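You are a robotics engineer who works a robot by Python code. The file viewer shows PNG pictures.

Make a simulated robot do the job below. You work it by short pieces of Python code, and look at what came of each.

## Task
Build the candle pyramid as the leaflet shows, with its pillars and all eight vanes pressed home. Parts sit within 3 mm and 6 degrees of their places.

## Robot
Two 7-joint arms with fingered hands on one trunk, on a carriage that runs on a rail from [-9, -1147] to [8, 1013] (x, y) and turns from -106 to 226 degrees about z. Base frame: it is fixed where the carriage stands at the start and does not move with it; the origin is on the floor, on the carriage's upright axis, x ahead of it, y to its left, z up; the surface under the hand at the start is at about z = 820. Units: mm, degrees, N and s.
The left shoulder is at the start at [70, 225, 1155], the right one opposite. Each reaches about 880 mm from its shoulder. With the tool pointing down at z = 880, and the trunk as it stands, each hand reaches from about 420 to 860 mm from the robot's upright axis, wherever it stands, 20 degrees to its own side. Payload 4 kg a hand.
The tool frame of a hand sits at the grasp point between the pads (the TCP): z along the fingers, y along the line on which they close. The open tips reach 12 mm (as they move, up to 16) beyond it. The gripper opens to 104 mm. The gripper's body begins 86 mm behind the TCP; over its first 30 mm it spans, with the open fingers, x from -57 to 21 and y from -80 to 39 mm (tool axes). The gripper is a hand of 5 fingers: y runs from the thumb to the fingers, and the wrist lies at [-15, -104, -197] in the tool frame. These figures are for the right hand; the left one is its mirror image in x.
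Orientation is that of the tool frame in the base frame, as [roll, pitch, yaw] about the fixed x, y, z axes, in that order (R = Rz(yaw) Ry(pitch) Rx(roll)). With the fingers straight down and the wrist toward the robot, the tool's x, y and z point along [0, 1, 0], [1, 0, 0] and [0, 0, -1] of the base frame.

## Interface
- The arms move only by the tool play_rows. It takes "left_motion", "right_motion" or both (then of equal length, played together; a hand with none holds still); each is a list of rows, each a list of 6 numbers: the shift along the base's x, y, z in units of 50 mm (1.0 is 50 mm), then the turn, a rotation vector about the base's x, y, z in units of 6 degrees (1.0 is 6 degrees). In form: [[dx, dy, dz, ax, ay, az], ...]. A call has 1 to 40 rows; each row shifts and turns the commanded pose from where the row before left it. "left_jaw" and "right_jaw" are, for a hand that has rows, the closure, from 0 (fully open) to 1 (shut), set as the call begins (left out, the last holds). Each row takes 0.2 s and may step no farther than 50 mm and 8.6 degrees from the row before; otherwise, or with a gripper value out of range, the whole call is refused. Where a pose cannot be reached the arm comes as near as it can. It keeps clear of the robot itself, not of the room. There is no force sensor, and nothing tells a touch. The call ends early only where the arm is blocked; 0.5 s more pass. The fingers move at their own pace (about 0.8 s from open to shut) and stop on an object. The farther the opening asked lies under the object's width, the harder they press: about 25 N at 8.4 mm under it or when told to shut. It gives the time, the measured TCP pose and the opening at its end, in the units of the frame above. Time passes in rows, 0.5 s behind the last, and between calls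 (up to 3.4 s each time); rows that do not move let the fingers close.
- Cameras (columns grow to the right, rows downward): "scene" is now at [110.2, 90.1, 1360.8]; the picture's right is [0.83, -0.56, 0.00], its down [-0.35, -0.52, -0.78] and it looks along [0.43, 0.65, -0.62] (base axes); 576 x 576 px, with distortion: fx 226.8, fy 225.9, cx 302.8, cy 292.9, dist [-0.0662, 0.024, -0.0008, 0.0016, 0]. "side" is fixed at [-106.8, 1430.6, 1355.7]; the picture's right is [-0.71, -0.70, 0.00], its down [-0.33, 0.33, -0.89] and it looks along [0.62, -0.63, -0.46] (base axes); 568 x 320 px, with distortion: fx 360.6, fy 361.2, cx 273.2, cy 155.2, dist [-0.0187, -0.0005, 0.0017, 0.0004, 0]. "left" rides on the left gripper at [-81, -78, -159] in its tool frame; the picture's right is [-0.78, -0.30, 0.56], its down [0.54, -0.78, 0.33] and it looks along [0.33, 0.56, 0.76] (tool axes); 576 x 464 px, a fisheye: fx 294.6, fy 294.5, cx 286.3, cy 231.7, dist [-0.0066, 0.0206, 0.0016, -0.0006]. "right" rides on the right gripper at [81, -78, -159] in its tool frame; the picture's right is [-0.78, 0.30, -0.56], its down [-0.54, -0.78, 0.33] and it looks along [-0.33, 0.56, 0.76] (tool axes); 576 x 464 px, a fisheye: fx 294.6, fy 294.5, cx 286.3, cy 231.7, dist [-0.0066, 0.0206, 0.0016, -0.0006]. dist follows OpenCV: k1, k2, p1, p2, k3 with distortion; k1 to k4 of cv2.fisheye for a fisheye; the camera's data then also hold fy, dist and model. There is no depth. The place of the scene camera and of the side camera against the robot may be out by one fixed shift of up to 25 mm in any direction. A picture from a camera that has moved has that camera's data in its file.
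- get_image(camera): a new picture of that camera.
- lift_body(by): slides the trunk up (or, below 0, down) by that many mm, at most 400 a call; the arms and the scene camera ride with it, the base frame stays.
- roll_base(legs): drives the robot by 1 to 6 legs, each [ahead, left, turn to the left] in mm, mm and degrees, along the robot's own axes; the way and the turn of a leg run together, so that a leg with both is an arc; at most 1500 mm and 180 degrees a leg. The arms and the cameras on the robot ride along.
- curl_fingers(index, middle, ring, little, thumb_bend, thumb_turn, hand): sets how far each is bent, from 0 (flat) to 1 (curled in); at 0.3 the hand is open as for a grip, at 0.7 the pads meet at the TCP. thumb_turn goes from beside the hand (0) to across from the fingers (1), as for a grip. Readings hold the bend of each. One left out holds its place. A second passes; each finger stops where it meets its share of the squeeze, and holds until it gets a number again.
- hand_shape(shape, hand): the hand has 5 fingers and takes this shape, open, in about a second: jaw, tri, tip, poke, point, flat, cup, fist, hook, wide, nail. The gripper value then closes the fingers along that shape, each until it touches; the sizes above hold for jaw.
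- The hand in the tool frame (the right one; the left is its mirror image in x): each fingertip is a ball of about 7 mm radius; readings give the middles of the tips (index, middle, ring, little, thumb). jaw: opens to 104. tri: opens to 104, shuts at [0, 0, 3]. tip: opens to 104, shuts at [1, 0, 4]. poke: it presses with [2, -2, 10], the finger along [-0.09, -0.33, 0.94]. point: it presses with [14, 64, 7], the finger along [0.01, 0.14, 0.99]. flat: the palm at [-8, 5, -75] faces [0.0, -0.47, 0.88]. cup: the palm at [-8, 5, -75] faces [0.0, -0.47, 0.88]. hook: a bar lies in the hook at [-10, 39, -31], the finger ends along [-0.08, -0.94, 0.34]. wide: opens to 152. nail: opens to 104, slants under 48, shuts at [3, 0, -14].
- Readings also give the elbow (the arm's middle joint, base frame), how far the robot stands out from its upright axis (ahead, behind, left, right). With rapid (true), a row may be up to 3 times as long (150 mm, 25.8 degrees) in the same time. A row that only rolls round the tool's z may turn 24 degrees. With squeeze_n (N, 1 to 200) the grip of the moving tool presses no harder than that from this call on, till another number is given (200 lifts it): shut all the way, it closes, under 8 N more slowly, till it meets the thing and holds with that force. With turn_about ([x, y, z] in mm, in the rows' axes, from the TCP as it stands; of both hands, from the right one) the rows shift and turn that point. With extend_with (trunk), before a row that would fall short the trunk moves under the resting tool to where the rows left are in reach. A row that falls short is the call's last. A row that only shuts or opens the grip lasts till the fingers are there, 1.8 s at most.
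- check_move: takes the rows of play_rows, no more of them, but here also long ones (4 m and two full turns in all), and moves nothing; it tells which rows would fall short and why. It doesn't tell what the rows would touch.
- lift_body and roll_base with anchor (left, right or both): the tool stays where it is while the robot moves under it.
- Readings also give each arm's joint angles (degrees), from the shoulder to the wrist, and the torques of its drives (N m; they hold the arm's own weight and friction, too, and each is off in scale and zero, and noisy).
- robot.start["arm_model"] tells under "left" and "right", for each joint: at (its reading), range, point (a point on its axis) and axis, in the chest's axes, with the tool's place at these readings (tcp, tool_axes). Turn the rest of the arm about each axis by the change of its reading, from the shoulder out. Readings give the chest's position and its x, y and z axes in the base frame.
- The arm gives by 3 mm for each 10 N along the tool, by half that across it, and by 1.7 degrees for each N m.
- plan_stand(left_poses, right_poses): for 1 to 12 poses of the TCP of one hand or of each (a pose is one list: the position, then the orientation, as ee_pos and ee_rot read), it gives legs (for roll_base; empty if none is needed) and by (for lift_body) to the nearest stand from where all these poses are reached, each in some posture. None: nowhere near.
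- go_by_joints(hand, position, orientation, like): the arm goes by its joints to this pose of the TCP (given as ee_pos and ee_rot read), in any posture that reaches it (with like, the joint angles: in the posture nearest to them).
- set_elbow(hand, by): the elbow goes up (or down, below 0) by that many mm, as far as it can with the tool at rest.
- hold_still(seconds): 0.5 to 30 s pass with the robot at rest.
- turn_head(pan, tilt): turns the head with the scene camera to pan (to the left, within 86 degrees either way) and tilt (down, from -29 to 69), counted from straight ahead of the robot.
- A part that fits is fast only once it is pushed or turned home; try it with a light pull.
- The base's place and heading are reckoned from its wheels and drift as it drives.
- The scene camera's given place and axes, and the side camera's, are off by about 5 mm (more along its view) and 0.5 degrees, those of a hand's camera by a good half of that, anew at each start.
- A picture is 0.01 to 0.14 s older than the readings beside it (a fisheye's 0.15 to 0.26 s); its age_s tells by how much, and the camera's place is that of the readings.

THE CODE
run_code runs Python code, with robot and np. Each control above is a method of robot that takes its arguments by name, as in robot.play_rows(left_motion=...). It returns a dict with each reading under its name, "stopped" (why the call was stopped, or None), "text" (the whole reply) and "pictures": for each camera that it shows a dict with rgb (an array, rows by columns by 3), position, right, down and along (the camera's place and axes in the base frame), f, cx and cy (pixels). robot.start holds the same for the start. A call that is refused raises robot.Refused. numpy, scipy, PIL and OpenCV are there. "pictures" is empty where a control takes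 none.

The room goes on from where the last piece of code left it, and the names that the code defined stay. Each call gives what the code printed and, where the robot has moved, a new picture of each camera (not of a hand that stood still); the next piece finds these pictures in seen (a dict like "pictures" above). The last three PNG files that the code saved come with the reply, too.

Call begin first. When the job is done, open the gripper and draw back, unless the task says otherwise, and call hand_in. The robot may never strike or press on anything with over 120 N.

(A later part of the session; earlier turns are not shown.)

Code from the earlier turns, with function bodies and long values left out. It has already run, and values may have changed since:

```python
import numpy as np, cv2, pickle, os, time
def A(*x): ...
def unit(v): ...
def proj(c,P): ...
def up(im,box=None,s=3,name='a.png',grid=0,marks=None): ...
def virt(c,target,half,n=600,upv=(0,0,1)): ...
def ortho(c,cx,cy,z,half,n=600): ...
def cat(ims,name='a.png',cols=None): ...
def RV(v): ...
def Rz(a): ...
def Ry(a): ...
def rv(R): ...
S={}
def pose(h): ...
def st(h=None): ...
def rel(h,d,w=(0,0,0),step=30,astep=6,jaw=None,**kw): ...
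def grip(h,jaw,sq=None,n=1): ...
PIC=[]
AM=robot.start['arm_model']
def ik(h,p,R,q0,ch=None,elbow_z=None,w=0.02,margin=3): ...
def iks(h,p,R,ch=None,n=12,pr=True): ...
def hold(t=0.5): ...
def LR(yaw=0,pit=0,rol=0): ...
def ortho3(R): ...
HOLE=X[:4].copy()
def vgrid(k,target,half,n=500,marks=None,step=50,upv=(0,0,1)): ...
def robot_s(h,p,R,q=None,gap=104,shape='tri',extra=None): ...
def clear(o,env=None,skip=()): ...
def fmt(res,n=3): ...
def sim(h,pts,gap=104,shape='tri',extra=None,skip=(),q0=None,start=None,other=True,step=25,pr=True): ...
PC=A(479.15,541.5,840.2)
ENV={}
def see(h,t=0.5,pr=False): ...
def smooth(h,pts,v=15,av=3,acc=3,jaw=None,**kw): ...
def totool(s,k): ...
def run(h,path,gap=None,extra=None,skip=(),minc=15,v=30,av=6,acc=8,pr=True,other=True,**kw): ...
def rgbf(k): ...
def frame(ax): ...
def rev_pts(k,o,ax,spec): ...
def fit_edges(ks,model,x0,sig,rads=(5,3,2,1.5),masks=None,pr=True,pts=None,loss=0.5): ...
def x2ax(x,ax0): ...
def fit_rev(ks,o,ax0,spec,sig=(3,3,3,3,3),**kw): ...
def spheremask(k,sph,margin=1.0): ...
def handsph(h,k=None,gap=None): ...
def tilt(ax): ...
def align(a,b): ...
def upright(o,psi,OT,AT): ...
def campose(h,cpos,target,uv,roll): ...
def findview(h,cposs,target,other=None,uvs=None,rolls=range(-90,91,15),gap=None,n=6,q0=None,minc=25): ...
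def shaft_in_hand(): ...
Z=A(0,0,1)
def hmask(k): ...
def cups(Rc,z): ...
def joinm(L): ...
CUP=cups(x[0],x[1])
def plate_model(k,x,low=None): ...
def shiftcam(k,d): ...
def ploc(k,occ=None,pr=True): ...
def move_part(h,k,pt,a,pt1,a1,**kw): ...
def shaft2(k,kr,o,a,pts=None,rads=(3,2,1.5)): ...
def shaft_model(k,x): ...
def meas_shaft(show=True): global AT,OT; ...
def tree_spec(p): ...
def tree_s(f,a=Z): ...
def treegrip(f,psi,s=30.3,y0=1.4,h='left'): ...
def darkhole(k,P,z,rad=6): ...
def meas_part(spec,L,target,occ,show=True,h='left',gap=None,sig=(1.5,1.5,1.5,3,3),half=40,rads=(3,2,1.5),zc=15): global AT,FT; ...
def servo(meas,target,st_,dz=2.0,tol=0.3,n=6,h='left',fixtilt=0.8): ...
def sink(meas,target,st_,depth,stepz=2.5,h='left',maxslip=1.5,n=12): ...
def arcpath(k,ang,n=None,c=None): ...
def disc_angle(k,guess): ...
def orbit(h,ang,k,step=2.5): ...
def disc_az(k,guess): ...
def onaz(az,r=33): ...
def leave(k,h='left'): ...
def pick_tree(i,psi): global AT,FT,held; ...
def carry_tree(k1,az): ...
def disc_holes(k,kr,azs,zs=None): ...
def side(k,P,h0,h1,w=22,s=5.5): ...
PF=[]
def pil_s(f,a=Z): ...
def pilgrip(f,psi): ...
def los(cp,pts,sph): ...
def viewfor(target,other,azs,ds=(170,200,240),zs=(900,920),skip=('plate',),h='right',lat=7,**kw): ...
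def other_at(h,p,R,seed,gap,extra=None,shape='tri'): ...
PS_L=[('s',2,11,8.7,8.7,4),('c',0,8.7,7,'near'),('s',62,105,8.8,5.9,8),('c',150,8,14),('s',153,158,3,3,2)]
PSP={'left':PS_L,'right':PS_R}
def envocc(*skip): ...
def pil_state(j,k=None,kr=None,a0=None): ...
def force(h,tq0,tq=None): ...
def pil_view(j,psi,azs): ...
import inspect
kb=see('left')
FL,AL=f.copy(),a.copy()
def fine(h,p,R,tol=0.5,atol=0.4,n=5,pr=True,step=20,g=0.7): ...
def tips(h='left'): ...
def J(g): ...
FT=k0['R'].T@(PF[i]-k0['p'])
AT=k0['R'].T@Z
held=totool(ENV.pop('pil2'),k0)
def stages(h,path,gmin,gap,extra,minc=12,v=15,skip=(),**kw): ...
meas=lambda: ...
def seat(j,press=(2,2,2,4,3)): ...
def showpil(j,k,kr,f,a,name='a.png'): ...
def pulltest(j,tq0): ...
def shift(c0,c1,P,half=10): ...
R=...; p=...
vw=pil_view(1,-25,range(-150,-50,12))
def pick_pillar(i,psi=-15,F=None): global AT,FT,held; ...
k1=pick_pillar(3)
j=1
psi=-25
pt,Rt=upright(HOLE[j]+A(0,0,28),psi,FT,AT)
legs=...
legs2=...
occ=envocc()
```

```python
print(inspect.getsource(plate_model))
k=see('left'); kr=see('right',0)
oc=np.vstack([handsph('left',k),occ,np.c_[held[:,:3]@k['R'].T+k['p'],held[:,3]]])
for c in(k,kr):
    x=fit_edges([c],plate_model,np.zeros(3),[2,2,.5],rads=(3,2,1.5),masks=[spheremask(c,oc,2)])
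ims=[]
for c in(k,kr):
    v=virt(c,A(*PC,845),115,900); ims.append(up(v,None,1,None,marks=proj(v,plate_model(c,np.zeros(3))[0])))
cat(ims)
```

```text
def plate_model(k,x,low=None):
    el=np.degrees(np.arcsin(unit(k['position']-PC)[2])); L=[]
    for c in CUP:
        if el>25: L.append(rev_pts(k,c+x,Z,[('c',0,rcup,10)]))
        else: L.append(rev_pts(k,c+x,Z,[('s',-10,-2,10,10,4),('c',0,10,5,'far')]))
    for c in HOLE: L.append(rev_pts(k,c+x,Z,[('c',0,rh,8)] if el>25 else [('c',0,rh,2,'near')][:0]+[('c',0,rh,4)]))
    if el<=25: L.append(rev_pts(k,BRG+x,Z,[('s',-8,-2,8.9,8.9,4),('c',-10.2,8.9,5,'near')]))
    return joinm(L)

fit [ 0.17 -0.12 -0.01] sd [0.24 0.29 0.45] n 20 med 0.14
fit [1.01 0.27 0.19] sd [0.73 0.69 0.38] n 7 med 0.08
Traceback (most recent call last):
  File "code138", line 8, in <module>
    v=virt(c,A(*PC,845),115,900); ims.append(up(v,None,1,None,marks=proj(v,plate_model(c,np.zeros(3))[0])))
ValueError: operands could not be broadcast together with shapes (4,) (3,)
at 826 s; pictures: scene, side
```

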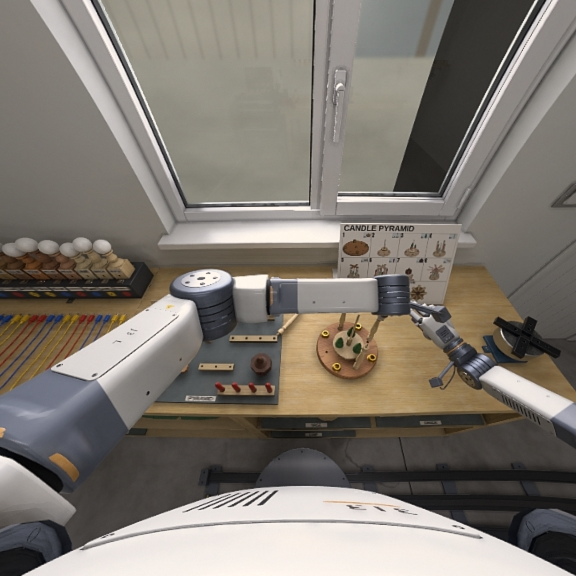

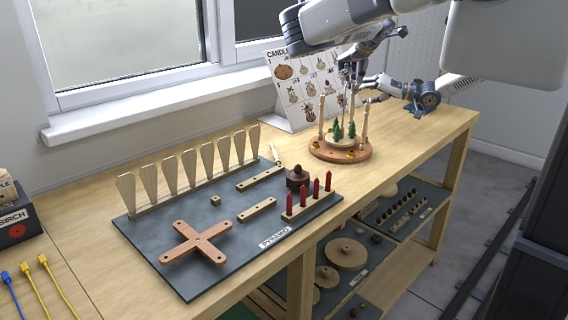

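```python
def ploc(k,occ=None,pr=True):
    sm=spheremask(k,occ if occ is not None else handsph(k['cam'],k),2); sg=[.4,.4,.4] if k['cam']=='left' else [.9,.9,.7]
    x=fit_edges([k],plate_model,np.zeros(3),sg,rads=(2,1.5),masks=[sm],pr=pr)
    return shiftcam(k,-x)
tg=HOLE[j]+A(0,0,10.5)
meas=lambda:meas_part(PSP,150,tg,occ,half=35,zc=8)
st_=meas()
st_=servo(meas,tg,st_,fixtilt=1.5,tol=0.5,n=4,dz=2.5)
```

```text
foot-target [-3.53  2.18 17.89] tilt [ 1.63 -0.99] FT [  1.25  -3.02 143.69] tcp [ 494.72  471.39 1012.35] gap 8.8
foot-target [2.98 1.78 3.65] tilt [-0.96 -0.44] FT [  3.42  -1.9  143.59] tcp [494.92 471.91 998.02] gap 9.8
foot-target [0.11 0.91 2.18] tilt [-0.74 -0.94] FT [  4.58  -2.23 144.03] tcp [491.92 469.91 997.01] gap 10.0
foot-target [-0.42  1.05  2.86] tilt [-0.77 -1.07] FT [  4.31  -2.8  143.43] tcp [491.96 469.94 997.1 ] gap 10.0
foot-target [0.83 0.24 2.03] tilt [-1.   -1.07] FT [  5.13  -1.75 144.11] tcp [491.93 468.85 996.93] gap 10.0
at 831 s; pictures: scene, left, side, a.png
```

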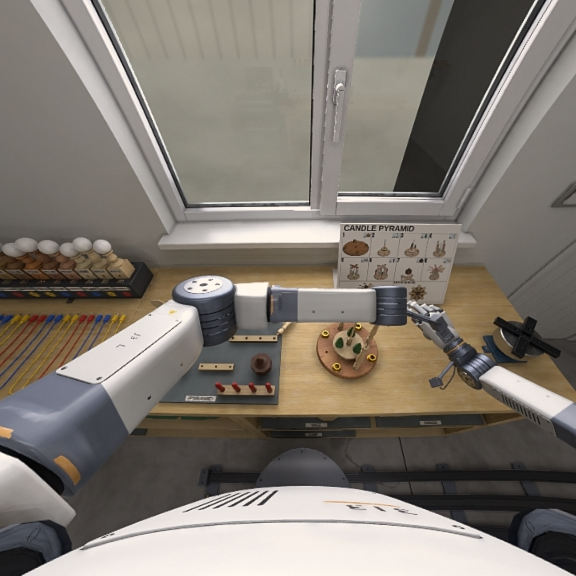

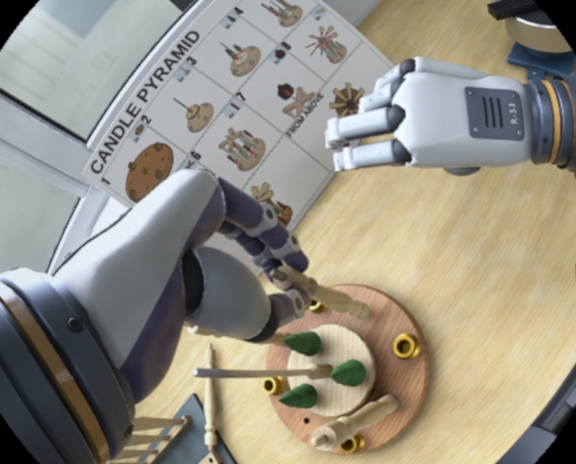

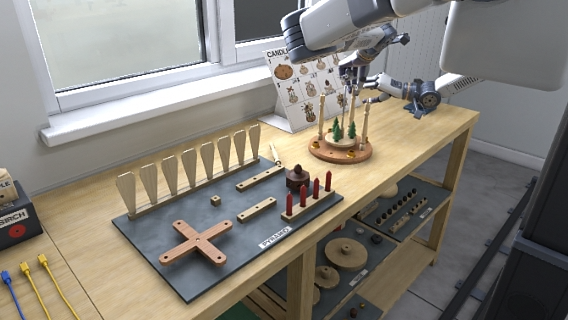

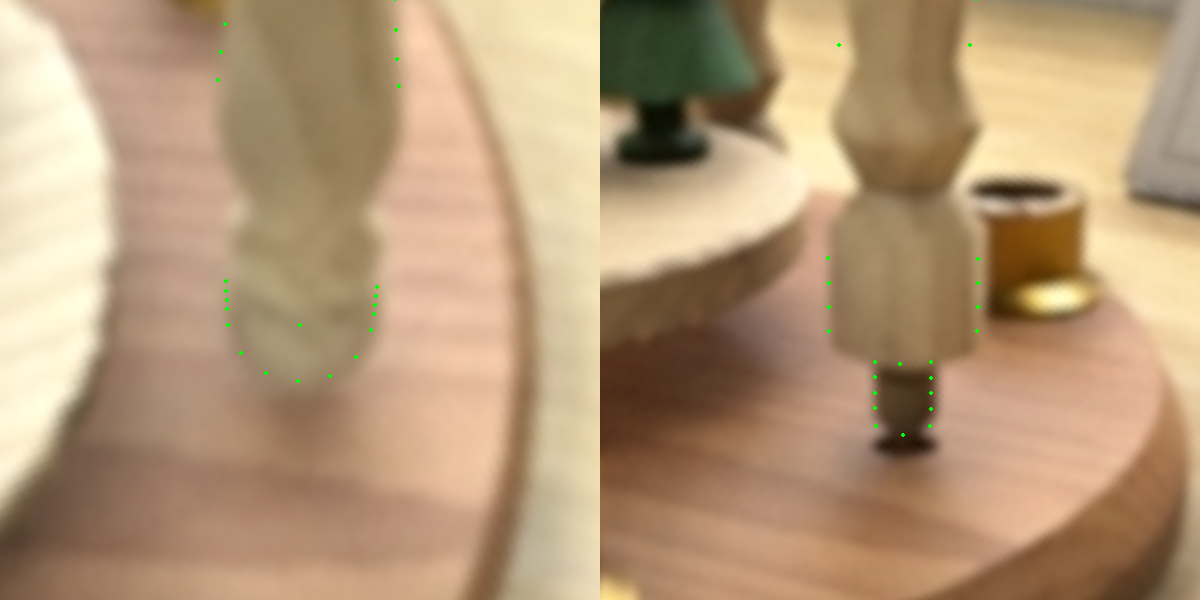

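```python
st_=sink(meas,tg,st_,10.5,maxslip=1.8)
print('rem',st_[2][2]-HOLE[j][2])
if st_[2][2]-HOLE[j][2]<2.5:
    k,kr,f,a,tq0=seat(j,press=(3,3,4)); showpil(j,k,kr,f,a,'b.png')
```

```text
foot-target [-0.42 -0.55 -0.25] tilt [-0.71 -1.04] FT [  4.51  -2.51 144.09] tcp [491.68 468.33 994.65] gap 10.0
foot-target [-0.62 -0.48 -2.76] tilt [-0.6  -0.98] FT [  4.6   -2.72 144.23] tcp [491.52 468.15 992.28] gap 10.0
foot-target [-1.12 -0.51 -5.96] tilt [-0.74 -0.99] FT [  4.79  -2.41 144.42] tcp [490.61 468.17 989.26] gap 9.0
foot-target [-0.44 -0.3  -8.9 ] tilt [-0.62 -1.13] FT [  5.15  -2.33 144.95] tcp [491.12 468.14 986.85] gap 9.0
foot-target [ -0.27  -0.34 -10.59] tilt [-0.79 -1.03] FT [  4.95  -2.16 144.43] tcp [491.24 468.27 984.64] gap 9.1
rem -0.08925533648493911
gap 0.57 tilt [-0.96 -1.29] top off [-2.52 -3.37] tcp [ -4.27  -3.13 144.41] open 9.9 tq [16.73, -4.86, 7.0, 3.3, -0.77, 0.41, -0.03]
gap 0.41 tilt [-0.08 -0.33] top off [-0.2  -0.86] tcp [ -1.9   -0.69 144.18] open 9.9 tq [16.39, -5.11, 6.62, 3.37, -0.75, 0.39, -0.02]
[-9.   9.5  4.3  9.2 10.7  2.5  0.4 -9.5  2.1]
gap -0.66 tilt [ 0.2  -0.37] top off [ 0.53 -0.98] tcp [ -2.    -0.89 144.32] open 7.7 tq [16.66, -4.84, 6.98, 3.25, -0.68, 0.42, -0.01]
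gap 0.40 tilt [-0.24 -0.22] top off [-0.62 -0.57] tcp [ -1.63  -0.25 143.13] open 8.4 tq [15.3, -4.5, 6.13, 3.81, -0.33, 0.43, -0.04]
   F [-0.99 -0.18 -1.46] [ -8.3   8.8   3.9   9.1   9.5   3.3  -0.2 -11.2   2.4]
gap 0.54 tilt [-0.24 -0.23] top off [-0.63 -0.59] tcp [ -1.72  -0.39 142.88] open 8.6 tq [12.17, -4.13, 4.35, 2.84, 0.27, 0.31, 0.0]
   F [-1.1  -1.49 -8.2 ] [ -8.3   8.8   3.9   9.2  10.9   3.1  -0.2 -11.2   2.4]
gap 0.32 tilt [-0.02 -0.16] top off [-0.05 -0.42] tcp [ -1.53  -0.57 142.26] open 8.6 tq [10.68, -3.12, 2.52, 1.69, 0.55, 0.18, -0.08]
   F [  0.08  -2.29 -13.47] [ -8.3   8.8   3.9   8.9   9.6   3.2  -0.2 -11.2   2.4]
at 845 s; pictures: scene, left, side, a.png, b.png
```

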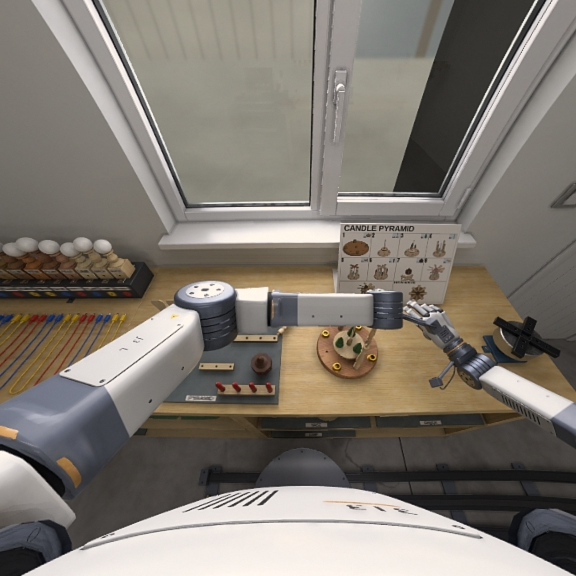

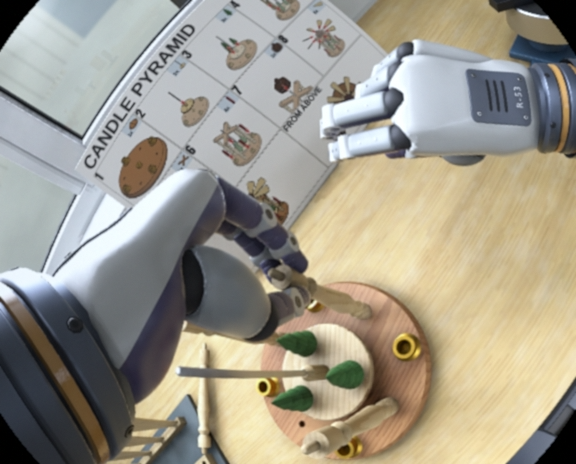

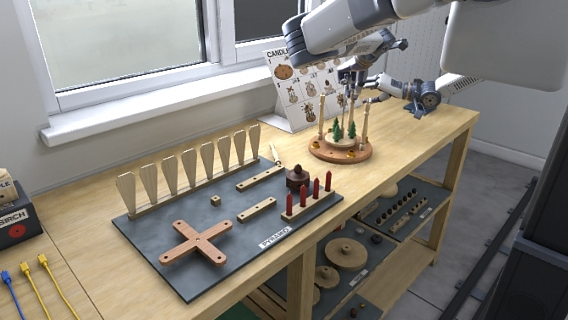

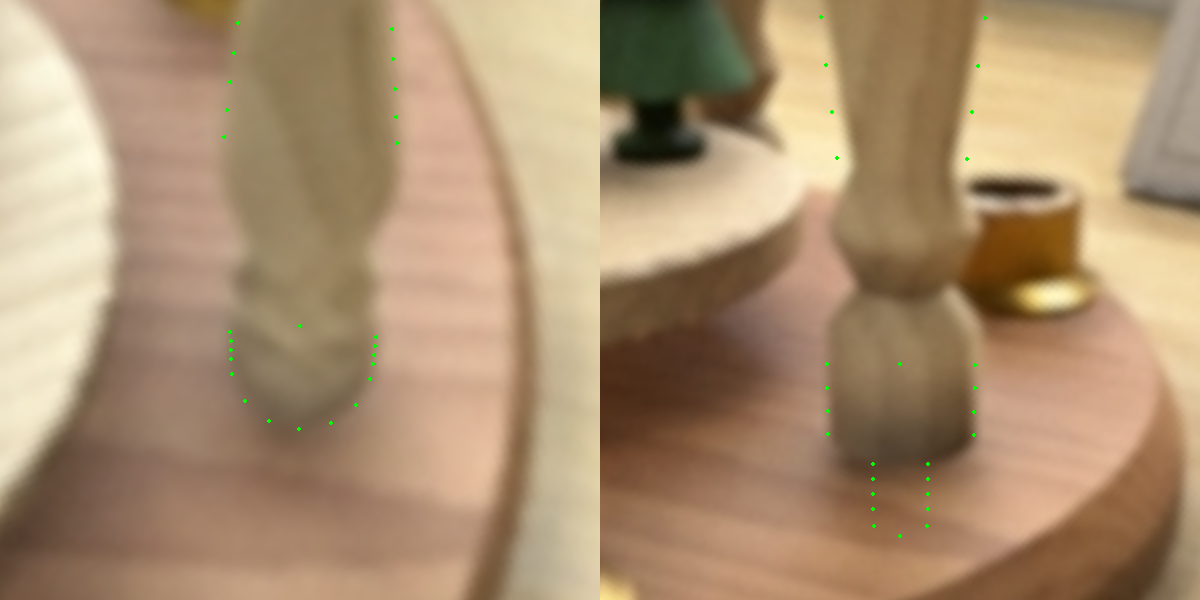

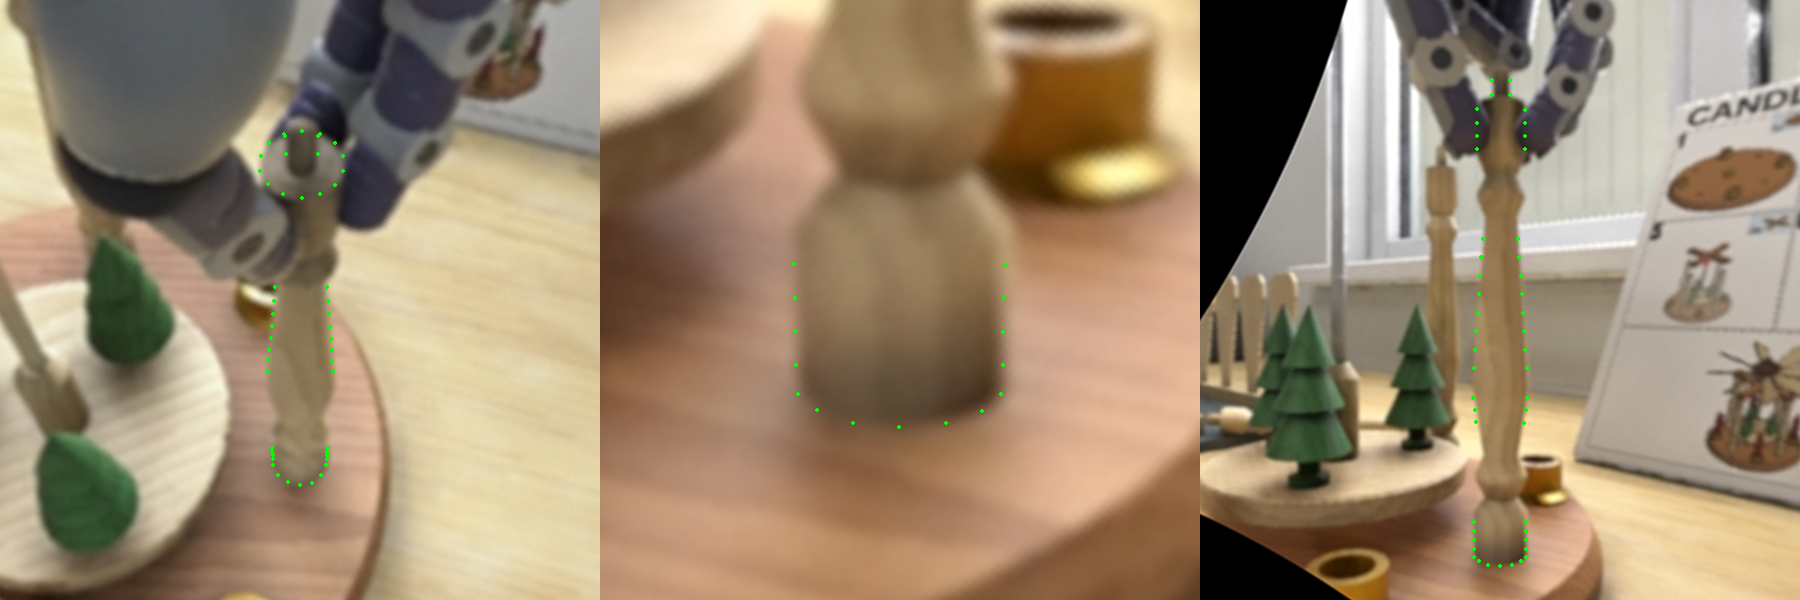

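```python
rel('left',A(0,0,-3.5),step=1.5); k,kr,f,a=pil_state(j); print(force('left',tq0))
n0=len(PIC)
pulltest(j,tq0)
k,kr,f,a=pil_state(j)
Rs=[c for c in PIC[n0:] if c['cam']=='right']
for c1 in Rs: print(c1['id'],'bead',shift(Rs[0],c1,HOLE[j]+A(0,0,22),16),'cup',shift(Rs[0],c1,CUP[3]-A(0,0,6),12))
```

```text
gap 0.24 tilt [-0.18 -0.24] top off [-0.48 -0.64] tcp [ -1.67  -0.57 141.03] open 9.1 tq [8.39, -2.96, 1.37, 1.63, 1.05, 0.2, -0.13]
[ -0.98  -3.19 -17.37]
eased [-0.25 -3.75 -6.8 ]
[ -1.77  -1.31 138.61]
fine left 1 at [493.87 471.99 983.72] err [0.21 0.09 0.05] [-0.    0.03 -0.02]
gap 0.08 tilt [-0.12 -0.04] top off [-0.31 -0.1 ] tcp [ -1.6    0.75 144.53] open 11.5 tq [16.29, -5.12, 6.79, 3.36, -0.78, 0.38, -0.05]
gap 0.08 tilt [-0.05  0.13] top off [-0.14  0.35] tcp [ -1.49   1.29 145.13] open 11.5 tq [17.29, -5.52, 7.48, 4.12, -0.92, 0.42, -0.04]
   F [-0.16  0.53  2.68] rise 0.60
gap 0.29 tilt [0.03 0.17] top off [0.09 0.44] tcp [ -1.33   1.11 145.67] open 11.5 tq [17.65, -6.04, 8.02, 4.38, -1.04, 0.69, 0.03]
   F [ 0.24 -0.61  3.32] rise 1.14
gap 0.21 tilt [-0.06  0.04] top off [-0.14  0.11] tcp [ -2.18   1.79 145.19] open 28.2 tq [15.92, -5.09, 6.68, 4.04, -0.72, 0.45, 0.03]
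502 bead [-0. -0.] cup [0. 0.]
504 bead [ 0.07 -0.02] cup [0.14 0.46]
506 bead [ 0.51 -0.29] cup [0.63 0.52]
508 bead [ 0.19 -0.52] cup [ 0.25 -0.14]
at 860 s; pictures: scene, left, side, a.png
```

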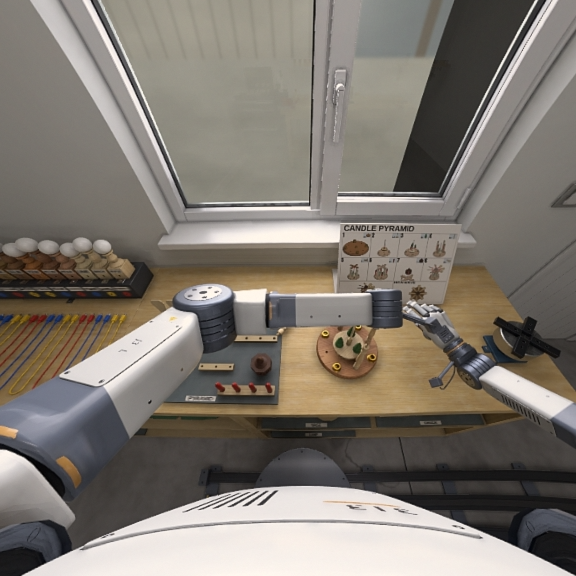

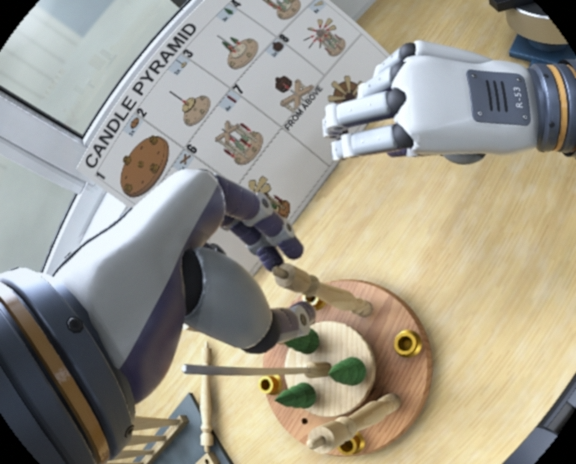

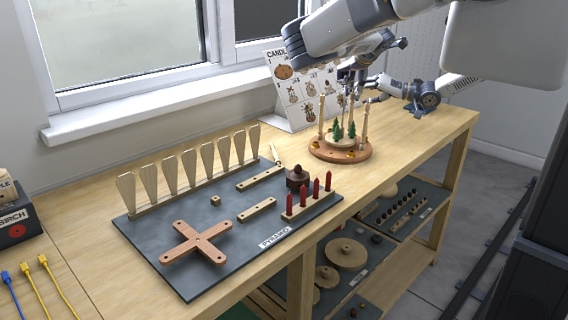

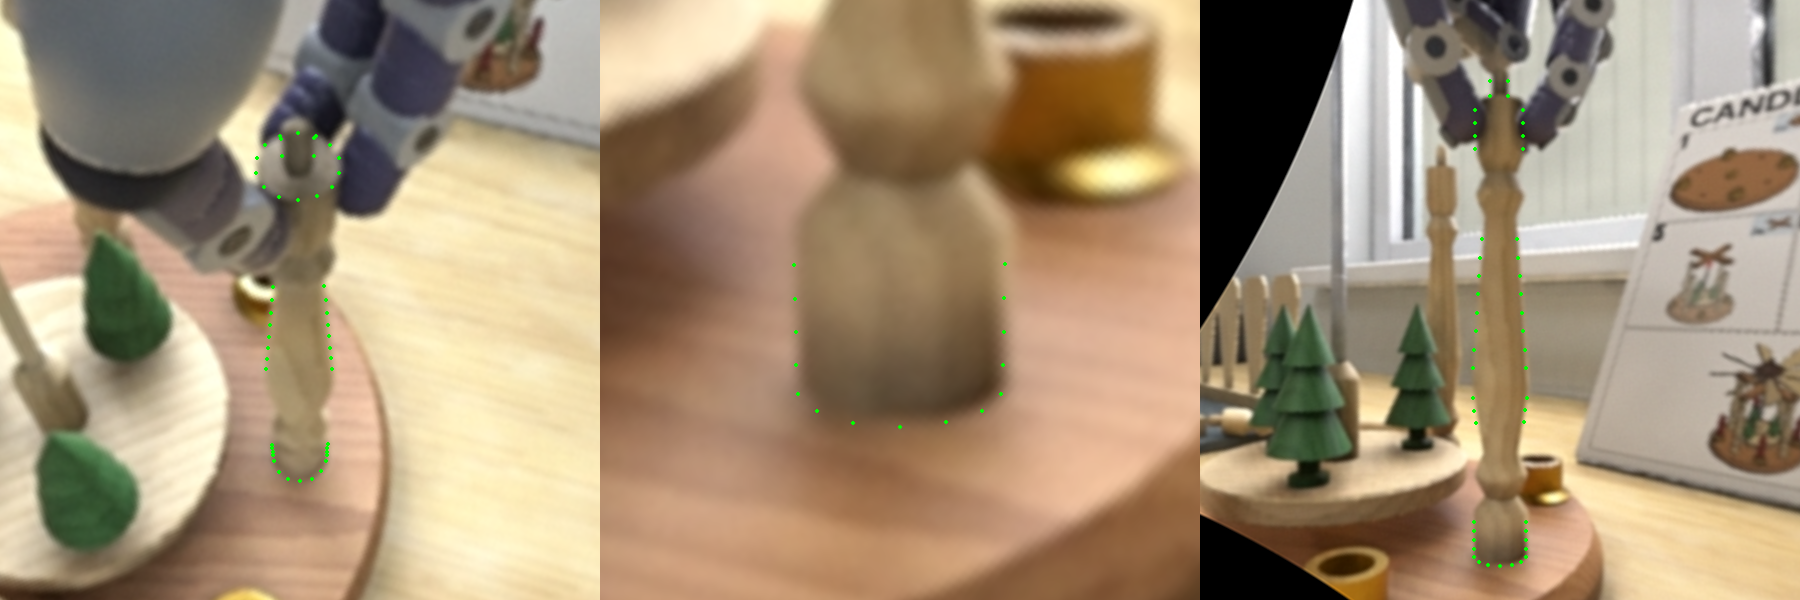

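```python
ENV['P1']=pil_s(HOLE[1])
p,R=pose('left'); smooth('left',[(p+A(0,0,35),R),(p+A(5,-8,95),R)],v=10)
run('left',[(A(560,600,1095),LR(-25)),(A(570,720,1060),LR(-15))],minc=15)
print(AM['left']['range'])
def crossgrip(h,f,a,s,phi,pit,sg=1,zo=1.0):
    """axis (foot->head) lies in the tool's xz plane, toward the index side if sg=1; pit turns the hand about the axis"""
    ix=-1 if h=='left' else 1
    a_t=A(sg*ix*np.sin(np.radians(phi)),0,-np.cos(np.radians(phi))); y_t=A(0,1,0)
    y=unit(np.cross(Z,a))*(-ix*sg); y=RV(a*pit)@y
    R=np.c_[a,y,np.cross(a,y)]@np.c_[a_t,y_t,np.cross(a_t,y_t)].T
    return f+a*s-R@A(0,0,zo),R
for phi in(90,70,55):
    for pit in(-15,0,15):
        p,R=crossgrip('left',FL,AL,57,phi,pit)
        o=iks('left',p,R,pr=False)
        print(phi,pit,'z',R[:,2],'y',R[:,1],[(np.round(q),round(mg)) for q,mg,_ in o[:2]])
```

```text
[ 560.  600. 1095.] q [ 74.  11. -84.  93.  44. -73.  59.] mg 17  elb [ 399.  969. 1275.] | thumb-shaft 50; thumb-P1 74; fing-P1 76
[ 570.  720. 1060.] q [ 70.  28. -84. 103.  39. -72.  64.] mg 37  elb [ 366. 1064. 1261.] | fing-P0 92; thumb-P0 102; thumb-shaft 110
[[-66.0, 170.0], [-23.0, 147.0], [-147.0, 147.0], [2.0, 144.0], [-164.0, 164.0], [-115.0, 115.0], [-172.0, 172.0]]
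90 -15 z [-0.22 -0.15 -0.96] y [ 0.57  0.78 -0.26] [(array([ 60.,   2., -96.,  50.,  50., -78., 112.]), 25), (array([  61.,    2., -100.,   50., -127.,   76.,  -67.]), 25)]
90 0 z [-0.07  0.05 -1.  ] y [0.61 0.79 0.  ] [(array([ 50.,  -2., -84.,  50.,  20., -89., 113.]), 21), (array([  59.,   -3., -103.,   50., -140.,   84.,  -59.]), 20)]
90 15 z [ 0.09  0.25 -0.96] y [0.61 0.75 0.26] [(array([ 48.,  -9., -88.,  42.,   8., -93., 117.]), 14), (array([ 41., -10., -72.,  42., -10., -93., 110.]), 13)]
70 -15 z [-0.48  0.06 -0.88] y [ 0.57  0.78 -0.26] []
70 0 z [-0.33  0.26 -0.91] y [0.61 0.79 0.  ] []
70 15 z [-0.18  0.45 -0.88] y [0.61 0.75 0.26] []
55 -15 z [-0.63  0.22 -0.74] y [ 0.57  0.78 -0.26] []
55 0 z [-0.51  0.39 -0.77] y [0.61 0.79 0.  ] []
55 15 z [-0.37  0.56 -0.74] y [0.61 0.75 0.26] []
at 865 s; pictures: scene, left, side
```

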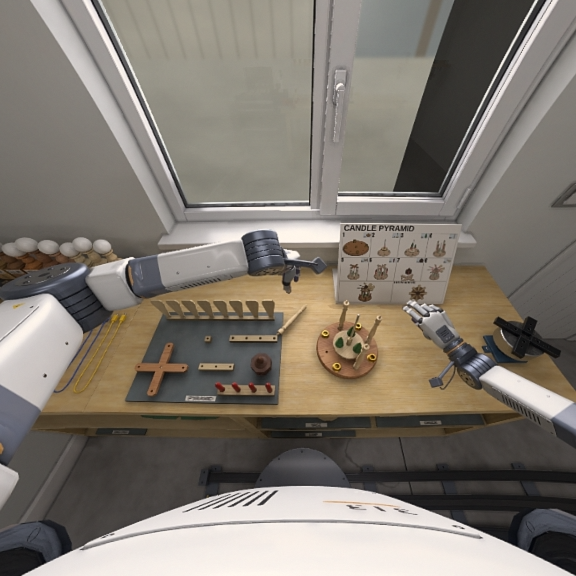

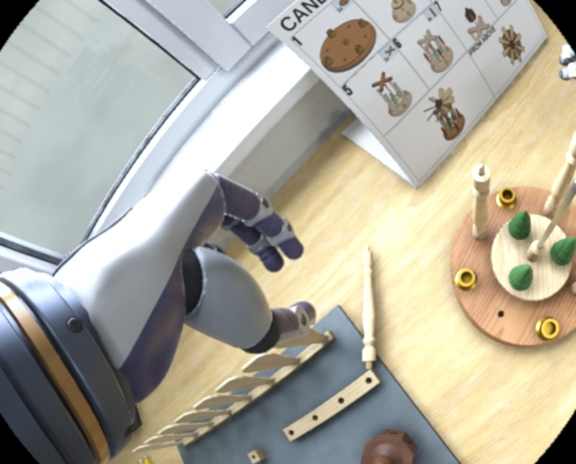

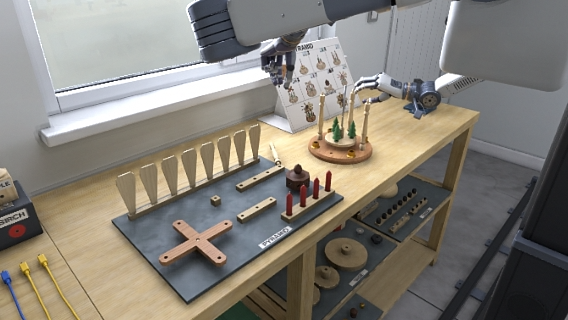

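```python
def hs_pose(h,f,s,phi,head,zo=3.0):
    """upright pillar held crosswise; head = heading of tool z"""
    ix=-1 if h=='left' else 1
    a_t=A(ix*np.sin(np.radians(phi)),0,-np.cos(np.radians(phi))); y_t=A(0,1,0)
    y=Rz(head)@A(0,1,0)*(-ix)
    R=np.c_[Z,y,np.cross(Z,y)]@np.c_[a_t,y_t,np.cross(a_t,y_t)].T
    return f+Z*s-R@A(0,0,zo),R
ch=(A(S['chest position']),ortho3(np.array(S['chest axes']).T)); print(ch[0])
for dz in(0,-120):
  chz=(ch[0]+A(0,0,dz),ch[1])
  for phi,s in((90,72),(75,72)):
    p,R=crossgrip('left',FL,AL,s,phi,-8,zo=3); o=iks('left',p,R,chz,pr=False)
    print('dz',dz,'phi',phi,'PICK',[(np.round(q),round(mg)) for q,mg,_ in o[:1]],fmt(clear(robot_s('left',p,R,None,32,'tri'),skip=['fallen']),4))
    for head in(-130,-110,-90,-70,-50,-30,-10):
        p,R=hs_pose('left',HOLE[3],s,phi,head); o=iks('left',p,R,chz,pr=False)
        print('   ',head,[(np.round(q),round(mg)) for q,mg,_ in o[:1]],fmt(clear(robot_s('left',p,R,None,30,'tri'),skip=['fallen']),4))
```

```text
[   4.1  697.8 1365. ]
dz 0 phi 90 PICK [(array([ 59.,  -3., -97.,  45.,  43., -80., 113.]), 20)] fing-tray -4; fing-table 3; fing-vane7 9; palm-vane7 10
    -130 [(array([ 32.,   2., -42.,  30., 127., -74., -34.]), 25)] fing-cups 8; fing-treeC 9; wrist-tray 18; fing-plate 20
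    -110 [(array([  48.,   17., -113.,   58.,   48.,   49.,  101.]), 34)] wrist-hub -31; fing-treeC 17; wrist-tray 18; fing-plate 21
    -90 [(array([ 31.,  23., -89.,  72.,  59.,  36.,  73.]), 46)] wrist-cand2 -32; wrist-cand3 -30; wrist-hub -11; wrist-cand1 11
    -70 [(array([ 17.,  19., -77.,  77.,  80.,  41.,  42.]), 42)] wrist-cand3 -8; wrist-tray 20; fing-plate 23; wrist-table 25
    -50 [(array([ 13.,  11., -77.,  74.,  93.,  60.,  26.]), 34)] fing-plate 23; thumb-treeC 24; wrist-table 28; palm-table 33
    -30 [(array([ 23.,  -1., -97.,  64., 117.,  92.,  26.]), 22)] thumb-treeC 16; fing-plate 21; wrist-table 30; palm-table 33
    -10 [(array([ 18., -16., -84.,  44., 114., 101.,  28.]), 7)] thumb-treeC 9; fing-cups 16; fing-plate 20; thumb-P2 29
dz 0 phi 75 PICK [] fing-tray -6; fing-table 0; thumb-table 10; fing-vane7 15
    -130 [(array([ 29.,  10., -47.,  53., 117., -60., -26.]), 33)] fing-treeC 11; fing-cups 20; fing-plate 32; wrist-vane7 34
    -110 [(array([ 17.,  16., -46.,  72., 115., -35., -19.]), 39)] wrist-hub 7; fing-treeC 19; fing-cups 33; fing-plate 34
    -90 [(array([ 38.,  28., -95.,  84.,  93.,  25.,  37.]), 51)] wrist-cand3 -1; wrist-cand2 1; wrist-hub 18; fing-treeC 26
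    -70 [(array([ 13.,  21., -69.,  89., 108.,  30.,   1.]), 44)] wrist-cand3 12; thumb-treeC 31; fing-treeC 33; fing-plate 37
    -50 [(array([  31.,   14., -100.,   87.,  127.,   74.,    9.]), 37)] thumb-treeC 24; fing-plate 36; fing-treeC 38; thumb-shaft 45
    -30 [(array([  9.,   1., -73.,  77., 109.,  77.,  -0.]), 24)] thumb-treeC 16; fing-plate 34; fing-treeC 42; thumb-shaft 43
    -10 [(array([  9., -13., -68.,  61., 107.,  93.,   5.]), 10)] thumb-treeC 9; thumb-P2 29; fing-cups 29; fing-plate 32
dz -120 phi 90 PICK [(array([  73.,    5., -100.,   66., -125.,   91.,  -61.]), 24)] fing-tray -4; fing-table 3; fing-vane7 9; palm-vane7 10
    -130 [(array([ 33.,  19., -56.,  69., 137., -55., -15.]), 27)] fing-cups 8; fing-treeC 9; wrist-tray 18; fing-plate 20
    -110 [(array([ 15.,  18., -40.,  87., 117., -37.,  -5.]), 41)] wrist-hub -31; fing-treeC 17; wrist-tray 18; fing-plate 21
    -90 [(array([ 13.,  26., -55.,  98.,  16.,   5., 100.]), 46)] wrist-cand2 -32; wrist-cand3 -30; wrist-hub -11; wrist-cand1 11
    -70 [(array([ 40.,  28., -99., 103., 115.,  56.,  20.]), 41)] wrist-cand3 -8; wrist-tray 20; fing-plate 23; wrist-table 25
    -50 [(array([ 12.,  16., -72., 101., 106.,  59.,   1.]), 39)] fing-plate 23; thumb-treeC 24; wrist-table 28; palm-table 33
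    -30 [(array([ 11.,   4., -74.,  92., 102.,  81.,  -1.]), 27)] thumb-treeC 16; fing-plate 21; wrist-table 30; palm-table 33
    -10 [(array([ 11., -10., -72.,  76.,  98.,  99.,   1.]), 13)] thumb-treeC 9; fing-cups 16; fing-plate 20; thumb-P2 29
dz -120 phi 75 PICK [(array([ 72.,  -6., -99.,  45.,  58., -98., 101.]), 17)] fing-tray -6; fing-table 0; thumb-table 10; fing-vane7 15
    -130 [(array([ 31.,  19., -48.,  79., 111., -54.,  -2.]), 42)] fing-treeC 11; fing-cups 20; fing-plate 32; wrist-vane7 34
    -110 [(array([ 23.,  27., -52.,  96.,  97., -27.,  16.]), 48)] wrist-hub 7; fing-treeC 19; fing-cups 33; fing-plate 34
    -90 [(array([ 18.,  29., -58., 107.,   7., -14., 105.]), 37)] wrist-cand3 -1; wrist-cand2 1; wrist-hub 18; fing-treeC 26
    -70 [(array([  9.,  22., -58., 112., -37., -34., 139.]), 32)] wrist-cand3 12; thumb-treeC 31; fing-treeC 33; fing-plate 37
    -50 [(array([ 13.,  16., -71., 109., 126.,  64., -24.]), 35)] thumb-treeC 24; fing-plate 36; fing-treeC 38; thumb-shaft 45
    -30 [(array([ 11.,   3., -72., 100., 115.,  84., -21.]), 26)] thumb-treeC 16; fing-plate 34; fing-treeC 42; thumb-shaft 43
    -10 [(array([ 11., -10., -70.,  85., 108., 100., -16.]), 13)] thumb-treeC 9; thumb-P2 29; fing-cups 29; fing-plate 32
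at 865 s; pictures: none, as the robot has not moved
```

```python
k=see('left',0)
o=ortho(kb,600,740,828,80,800); o2=ortho(k,600,740,828,80,800)
cat([up(o,None,1,None,grid=50),up(o2,None,1,None,grid=50)])
s=78
pk,Rk=crossgrip('left',FL,AL,s,90,0,zo=3)
FT=Rk.T@(FL-pk); AT=Rk.T@AL; held=totool(ENV['fallen'],dict(p=pk,R=Rk))
pe,Re=hs_pose('left',HOLE[3]+A(0,0,28),s,90,-48)
q,w=sim('left',[(A(585,720,1000),LR(10)),(pk+A(0,0,120),Rk),(pk,Rk)],gap=28,skip=['fallen'])
Rm=lambda t:RV(rv(Re@Rk.T)*t)@Rk
path=[(pk+A(0,-5,45),Rk),(A(575,700,930),Rm(.25)),(A(555,690,965),Rm(.5)),(A(530,680,985),Rm(.75)),(A(500,665,985),Rm(1)),(pe+A(-10,25,25),Re),(pe,Re)]
q2,w=sim('left',path,gap=12,extra=held,skip=['fallen'],q0=q,start=(pk,Rk))
```

```text
[ 585.  720. 1000.] q [ 64.  19. -85.  92.  28. -83.  86.] mg 32  elb [ 368. 1016. 1222.] | fing-vane7 69; thumb-vane7 87; fing-vane6 108
[596. 722. 957.] q [  60.    1.  -81.   64.   27. -103.  111.] mg 12  elb [ 369.  911. 1197.] | fing-vane7 37; thumb-vane7 76; fing-vane6 82
[596. 722. 837.] q [ 52.  -7. -85.  40.  23. -85. 111.] mg 15  elb [ 340.  860. 1162.] | fing-tray -1; fing-table 5; thumb-table 6
[596. 717. 882.] q [ 55.  -4. -84.  51.  24. -93. 111.] mg 18  elb [ 352.  881. 1174.] | fing-vane7 19; held-table 22; held-tray 22
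[575. 700. 930.] q [ 52.  11. -83.  84.  14. -91. 130.] mg 22  elb [ 339.  971. 1157.] | fing-vane7 27; palm-vane7 42; held-tray 55
[555. 690. 965.] q [ 46.  21. -86. 100.  -5. -82. 148.] mg 24  elb [ 308. 1026. 1140.] | fing-vane7 52; held-tray 69; held-table 76
[530. 680. 985.] q [ 30.  25. -79. 103. -36. -68. 163.] mg 9  elb [ 234. 1047. 1091.] | held-tray 72; fing-vane7 75; held-table 78
[500. 665. 985.] q [ -9.   5. -37.  99. -78. -25. 166.] mg 6 err 28.7 elb [  39.  943. 1027.] | wrist-cand3 38; held-cups 58; held-plate 60
[451. 639. 971.] q [-12.   5. -44. 101. -81. -32. 166.] mg 6 err 39.6 elb [  20.  941. 1029.] | held-plate 40; wrist-cand3 45; held-treeC 48
[461. 614. 946.] q [-12.   5. -44.  98. -81. -29. 166.] mg 6 err 58.3 elb [  20.  941. 1029.] | held-plate 14; held-treeC 18; held-shaft 19
at 865 s; pictures: a.png
```

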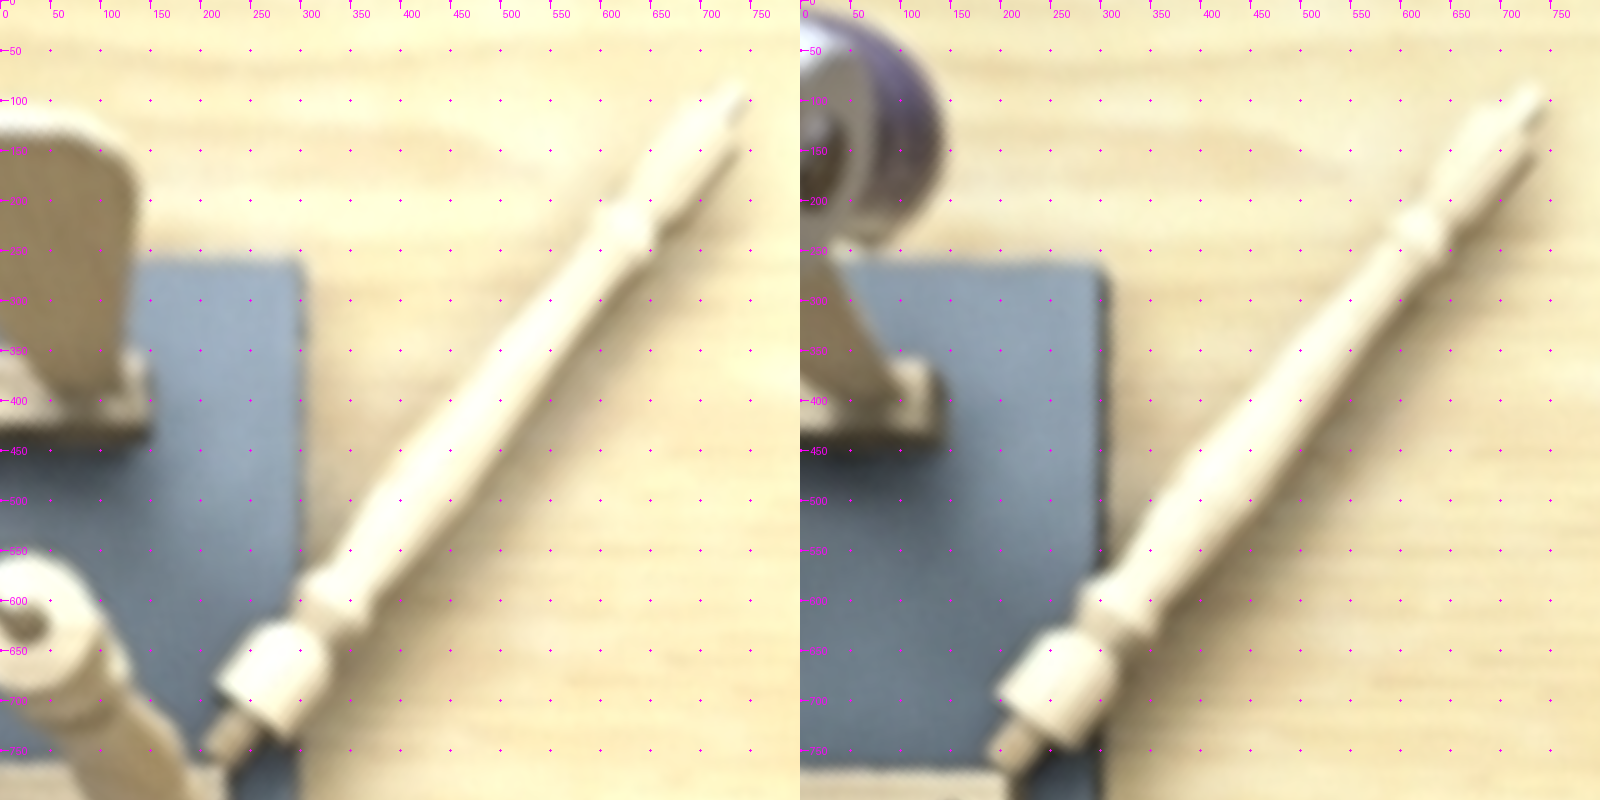

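```python
src=open('lib5.py').read()
i0=src.index('def planes(s):'); i1=src.index('from scipy.spatial.distance')
exec(src[i0:i1].replace('315-P[:,0],P[:,0]-645','315-P[:,0],P[:,0]-630').replace('735-P[:,1]','758-P[:,1]').replace('P[:,2]-827','P[:,2]-829'))
def Rcross(headaz,roll):
    """left hand, pillar crosswise; roll 0: lying with its head toward headaz, 90: upright"""
    return Rz(headaz)@Ry(-roll)@LR(90)
print(rv(Rcross(-48,90)@Re.T),rv(Rcross(-37.8,0)@Rk.T))
for H in(-120,-105,-90):
    print('H',H)
    path=[(pk+A(0,-5,45),Rk),(A(540,715,930),Rcross(-70,0)),(A(510,715,950),Rcross(H,20)),(A(500,715,980),Rcross(H,55)),(A(495,710,995),Rcross(H,90)),(A(480,690,995),Rcross(-80,90)),(A(465,660,985),Rcross(-50,90)),(pe+A(-3,12,10),Re),(pe,Re)]
    q2,w=sim('left',path,gap=12,extra=held,skip=['fallen'],q0=q,start=(pk,Rk))
```

```text
[ 0. -0.  0.] [-2.96 -3.82 -0.03]
H -120
[596. 717. 882.] q [ 55.  -4. -84.  51.  24. -93. 111.] mg 18  elb [ 352.  881. 1174.] | fing-vane7 19; held-table 22; palm-vane7 23
[540. 715. 930.] q [ 57.  16. -90.  91.  21. -88. 101.] mg 22  elb [ 351.  997. 1182.] | fing-vane7 22; palm-vane7 37; cam-P0 48
[510. 715. 950.] q [ 65.  36. -98.  99.  48. -32.  56.] mg 34  elb [ 330. 1109. 1240.] | held-vane7 41; fing-vane7 44; palm-vane7 64
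[500. 715. 980.] q [ 50.  40. -82.  87. 127. -27. -11.] mg 37  elb [ 284. 1128. 1194.] | palm-vane7 43; fing-vane7 44; held-vane7 46
[495. 710. 995.] q [ 33.  29. -61.  65. 155. -55. -28.] mg 9  elb [ 249. 1074. 1115.] | palm-vane7 30; fing-vane7 34; wrist-vane5 48
[480. 690. 995.] q [ -1.  23. -36.  96. 158. -11. -51.] mg 5  elb [  85. 1045. 1047.] | wrist-cand1 26; wrist-cand2 30; fore-cand1 33
[465. 660. 985.] q [-25. -19. -13.  96. 145. -15. -79.] mg 4  elb [ -41.  805. 1067.] | wrist-cand2 26; wrist-cand3 27; fore-cand2 33
[458. 626. 956.] q [-23. -19. -14.  90. 145. -17. -80.] mg 4 err 23.9 elb [ -33.  805. 1064.] | held-plate 24; held-treeC 31; held-shaft 33
[461. 614. 946.] q [-21. -19. -14.  87. 145. -17. -80.] mg 4 err 30.0 elb [ -24.  805. 1061.] | held-plate 14; held-treeC 18; held-shaft 19
H -105
[596. 717. 882.] q [ 55.  -4. -84.  51.  24. -93. 111.] mg 18  elb [ 352.  881. 1174.] | fing-vane7 19; held-table 22; palm-vane7 23
[540. 715. 930.] q [ 57.  16. -90.  91.  21. -88. 101.] mg 22  elb [ 351.  997. 1182.] | fing-vane7 22; palm-vane7 37; cam-P0 48
[510. 715. 950.] q [ 58.  36. -92. 104.  29. -44.  79.] mg 33  elb [ 315. 1108. 1213.] | fing-vane7 46; held-vane7 61; held-P0 65
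[500. 715. 980.] q [  61.   44. -102.   97.   55.    0.   75.] mg 41  elb [ 298. 1145. 1238.] | fing-vane7 51; palm-vane7 57; held-vane7 64
[495. 710. 995.] q [  61.   35. -118.   79.   56.   47.   98.] mg 29  elb [ 320. 1105. 1216.] | palm-vane7 47; fing-vane7 48; palm-vane6 64
[480. 690. 995.] q [ 38.  39. -95.  96.  90.  40.  49.] mg 35  elb [ 244. 1121. 1147.] | wrist-cand1 26; wrist-cand2 30; fore-cand1 33
[465. 660. 985.] q [ 21.  24. -85.  96. 107.  66.  16.] mg 46  elb [ 190. 1042. 1068.] | wrist-cand2 26; wrist-cand3 27; fore-cand2 33
[458. 626. 956.] q [ 19.  16. -86.  86. 105.  69.  18.] mg 39  elb [ 185.  997. 1052.] | held-plate 24; held-treeC 31; held-shaft 33
[461. 614. 946.] q [ 19.  13. -86.  82. 104.  69.  20.] mg 36  elb [ 186.  981. 1049.] | held-plate 14; held-treeC 18; held-shaft 19
H -90
[596. 717. 882.] q [ 55.  -4. -84.  51.  24. -93. 111.] mg 18  elb [ 352.  881. 1174.] | fing-vane7 19; held-table 22; palm-vane7 23
[540. 715. 930.] q [ 57.  16. -90.  91.  21. -88. 101.] mg 22  elb [ 351.  997. 1182.] | fing-vane7 22; palm-vane7 37; cam-P0 48
[510. 715. 950.] q [ 54.  34. -89. 107.  18. -58.  96.] mg 33  elb [ 311. 1096. 1193.] | fing-vane7 49; held-P0 67; held-vane7 71
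[500. 715. 980.] q [ 38.  45. -76. 106.   9. -19. 111.] mg 36  elb [ 233. 1148. 1165.] | fing-vane7 58; held-hub 73; held-tray 73
[495. 710. 995.] q [ 17.  35. -55.  89.   7.  20. 117.] mg 41  elb [ 166. 1106. 1093.] | wrist-cand0 38; wrist-cand1 40; fore-cand0 44
[480. 690. 995.] q [  2.  26. -42.  96.   6.  11. 105.] mg 48  elb [ 101. 1062. 1055.] | wrist-cand1 26; wrist-cand2 30; fore-cand1 33
[465. 660. 985.] q [-23. -14. -18.  96.  -8.  12.  78.] mg 9  elb [ -37.  833. 1056.] | wrist-cand2 26; wrist-cand3 27; fore-cand2 33
[458. 626. 956.] q [-22. -17. -20.  86.   5.  21.  63.] mg 5  elb [ -28.  816. 1058.] | held-plate 24; held-treeC 31; held-shaft 33
[461. 614. 946.] q [-20. -18. -19.  82.   5.  23.  62.] mg 5  elb [ -18.  809. 1057.] | held-plate 14; held-treeC 18; held-shaft 19
at 865 s; pictures: none, as the robot has not moved
```

```python
OL=other_at('left',pe,Re,[19,13,-86,82,104,69,20],20,held)
vw=viewfor(HOLE[3],OL,range(-170,-95,5),n=6,minc=28,rolls=range(-105,1,15),uvs=[(110,230),(170,130),(150,340),(80,170),(60,280)],ds=(220,260,300),zs=(905,925))
```

```text
31 candidates
0 47 cam [233. 419. 925.] (60, 280) -75 tcp [421. 436. 972.] q [-11.  54. -44.  89.  40.  66.  -9.] elb [  51.  204. 1157.] wrist-table 58; fing-P1 58
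1 46 cam [233. 419. 925.] (80, 170) -45 tcp [427. 406. 923.] q [-18.  55. -37.  95.  51.  48. -21.] elb [  28.  200. 1167.] fing-P1 57; thumb-table 70
2 45 cam [251. 399. 905.] (80, 170) -45 tcp [445. 404. 912.] q [ -9.  54. -43.  85.  43.  54. -10.] elb [  56.  205. 1156.] fing-P1 48; wrist-table 48
3 44 cam [251. 399. 925.] (80, 170) -45 tcp [445. 404. 923.] q [-11.  57. -41.  91.  46.  48. -13.] elb [  52.  194. 1172.] fing-P1 47; thumb-table 70
4 44 cam [270. 382. 905.] (60, 280) -90 tcp [434. 447. 987.] q [  1.  54. -50.  80.  25.  76.  -5.] elb [  93.  205. 1155.] thumb-P1 49; wrist-table 50
5 44 cam [251. 399. 925.] (60, 280) -75 tcp [436. 433. 972.] q [ -5.  55. -47.  85.  36.  68.  -2.] elb [  71.  202. 1159.] fing-P1 47; wrist-table 52
at 865 s; pictures: none, as the robot has not moved
```

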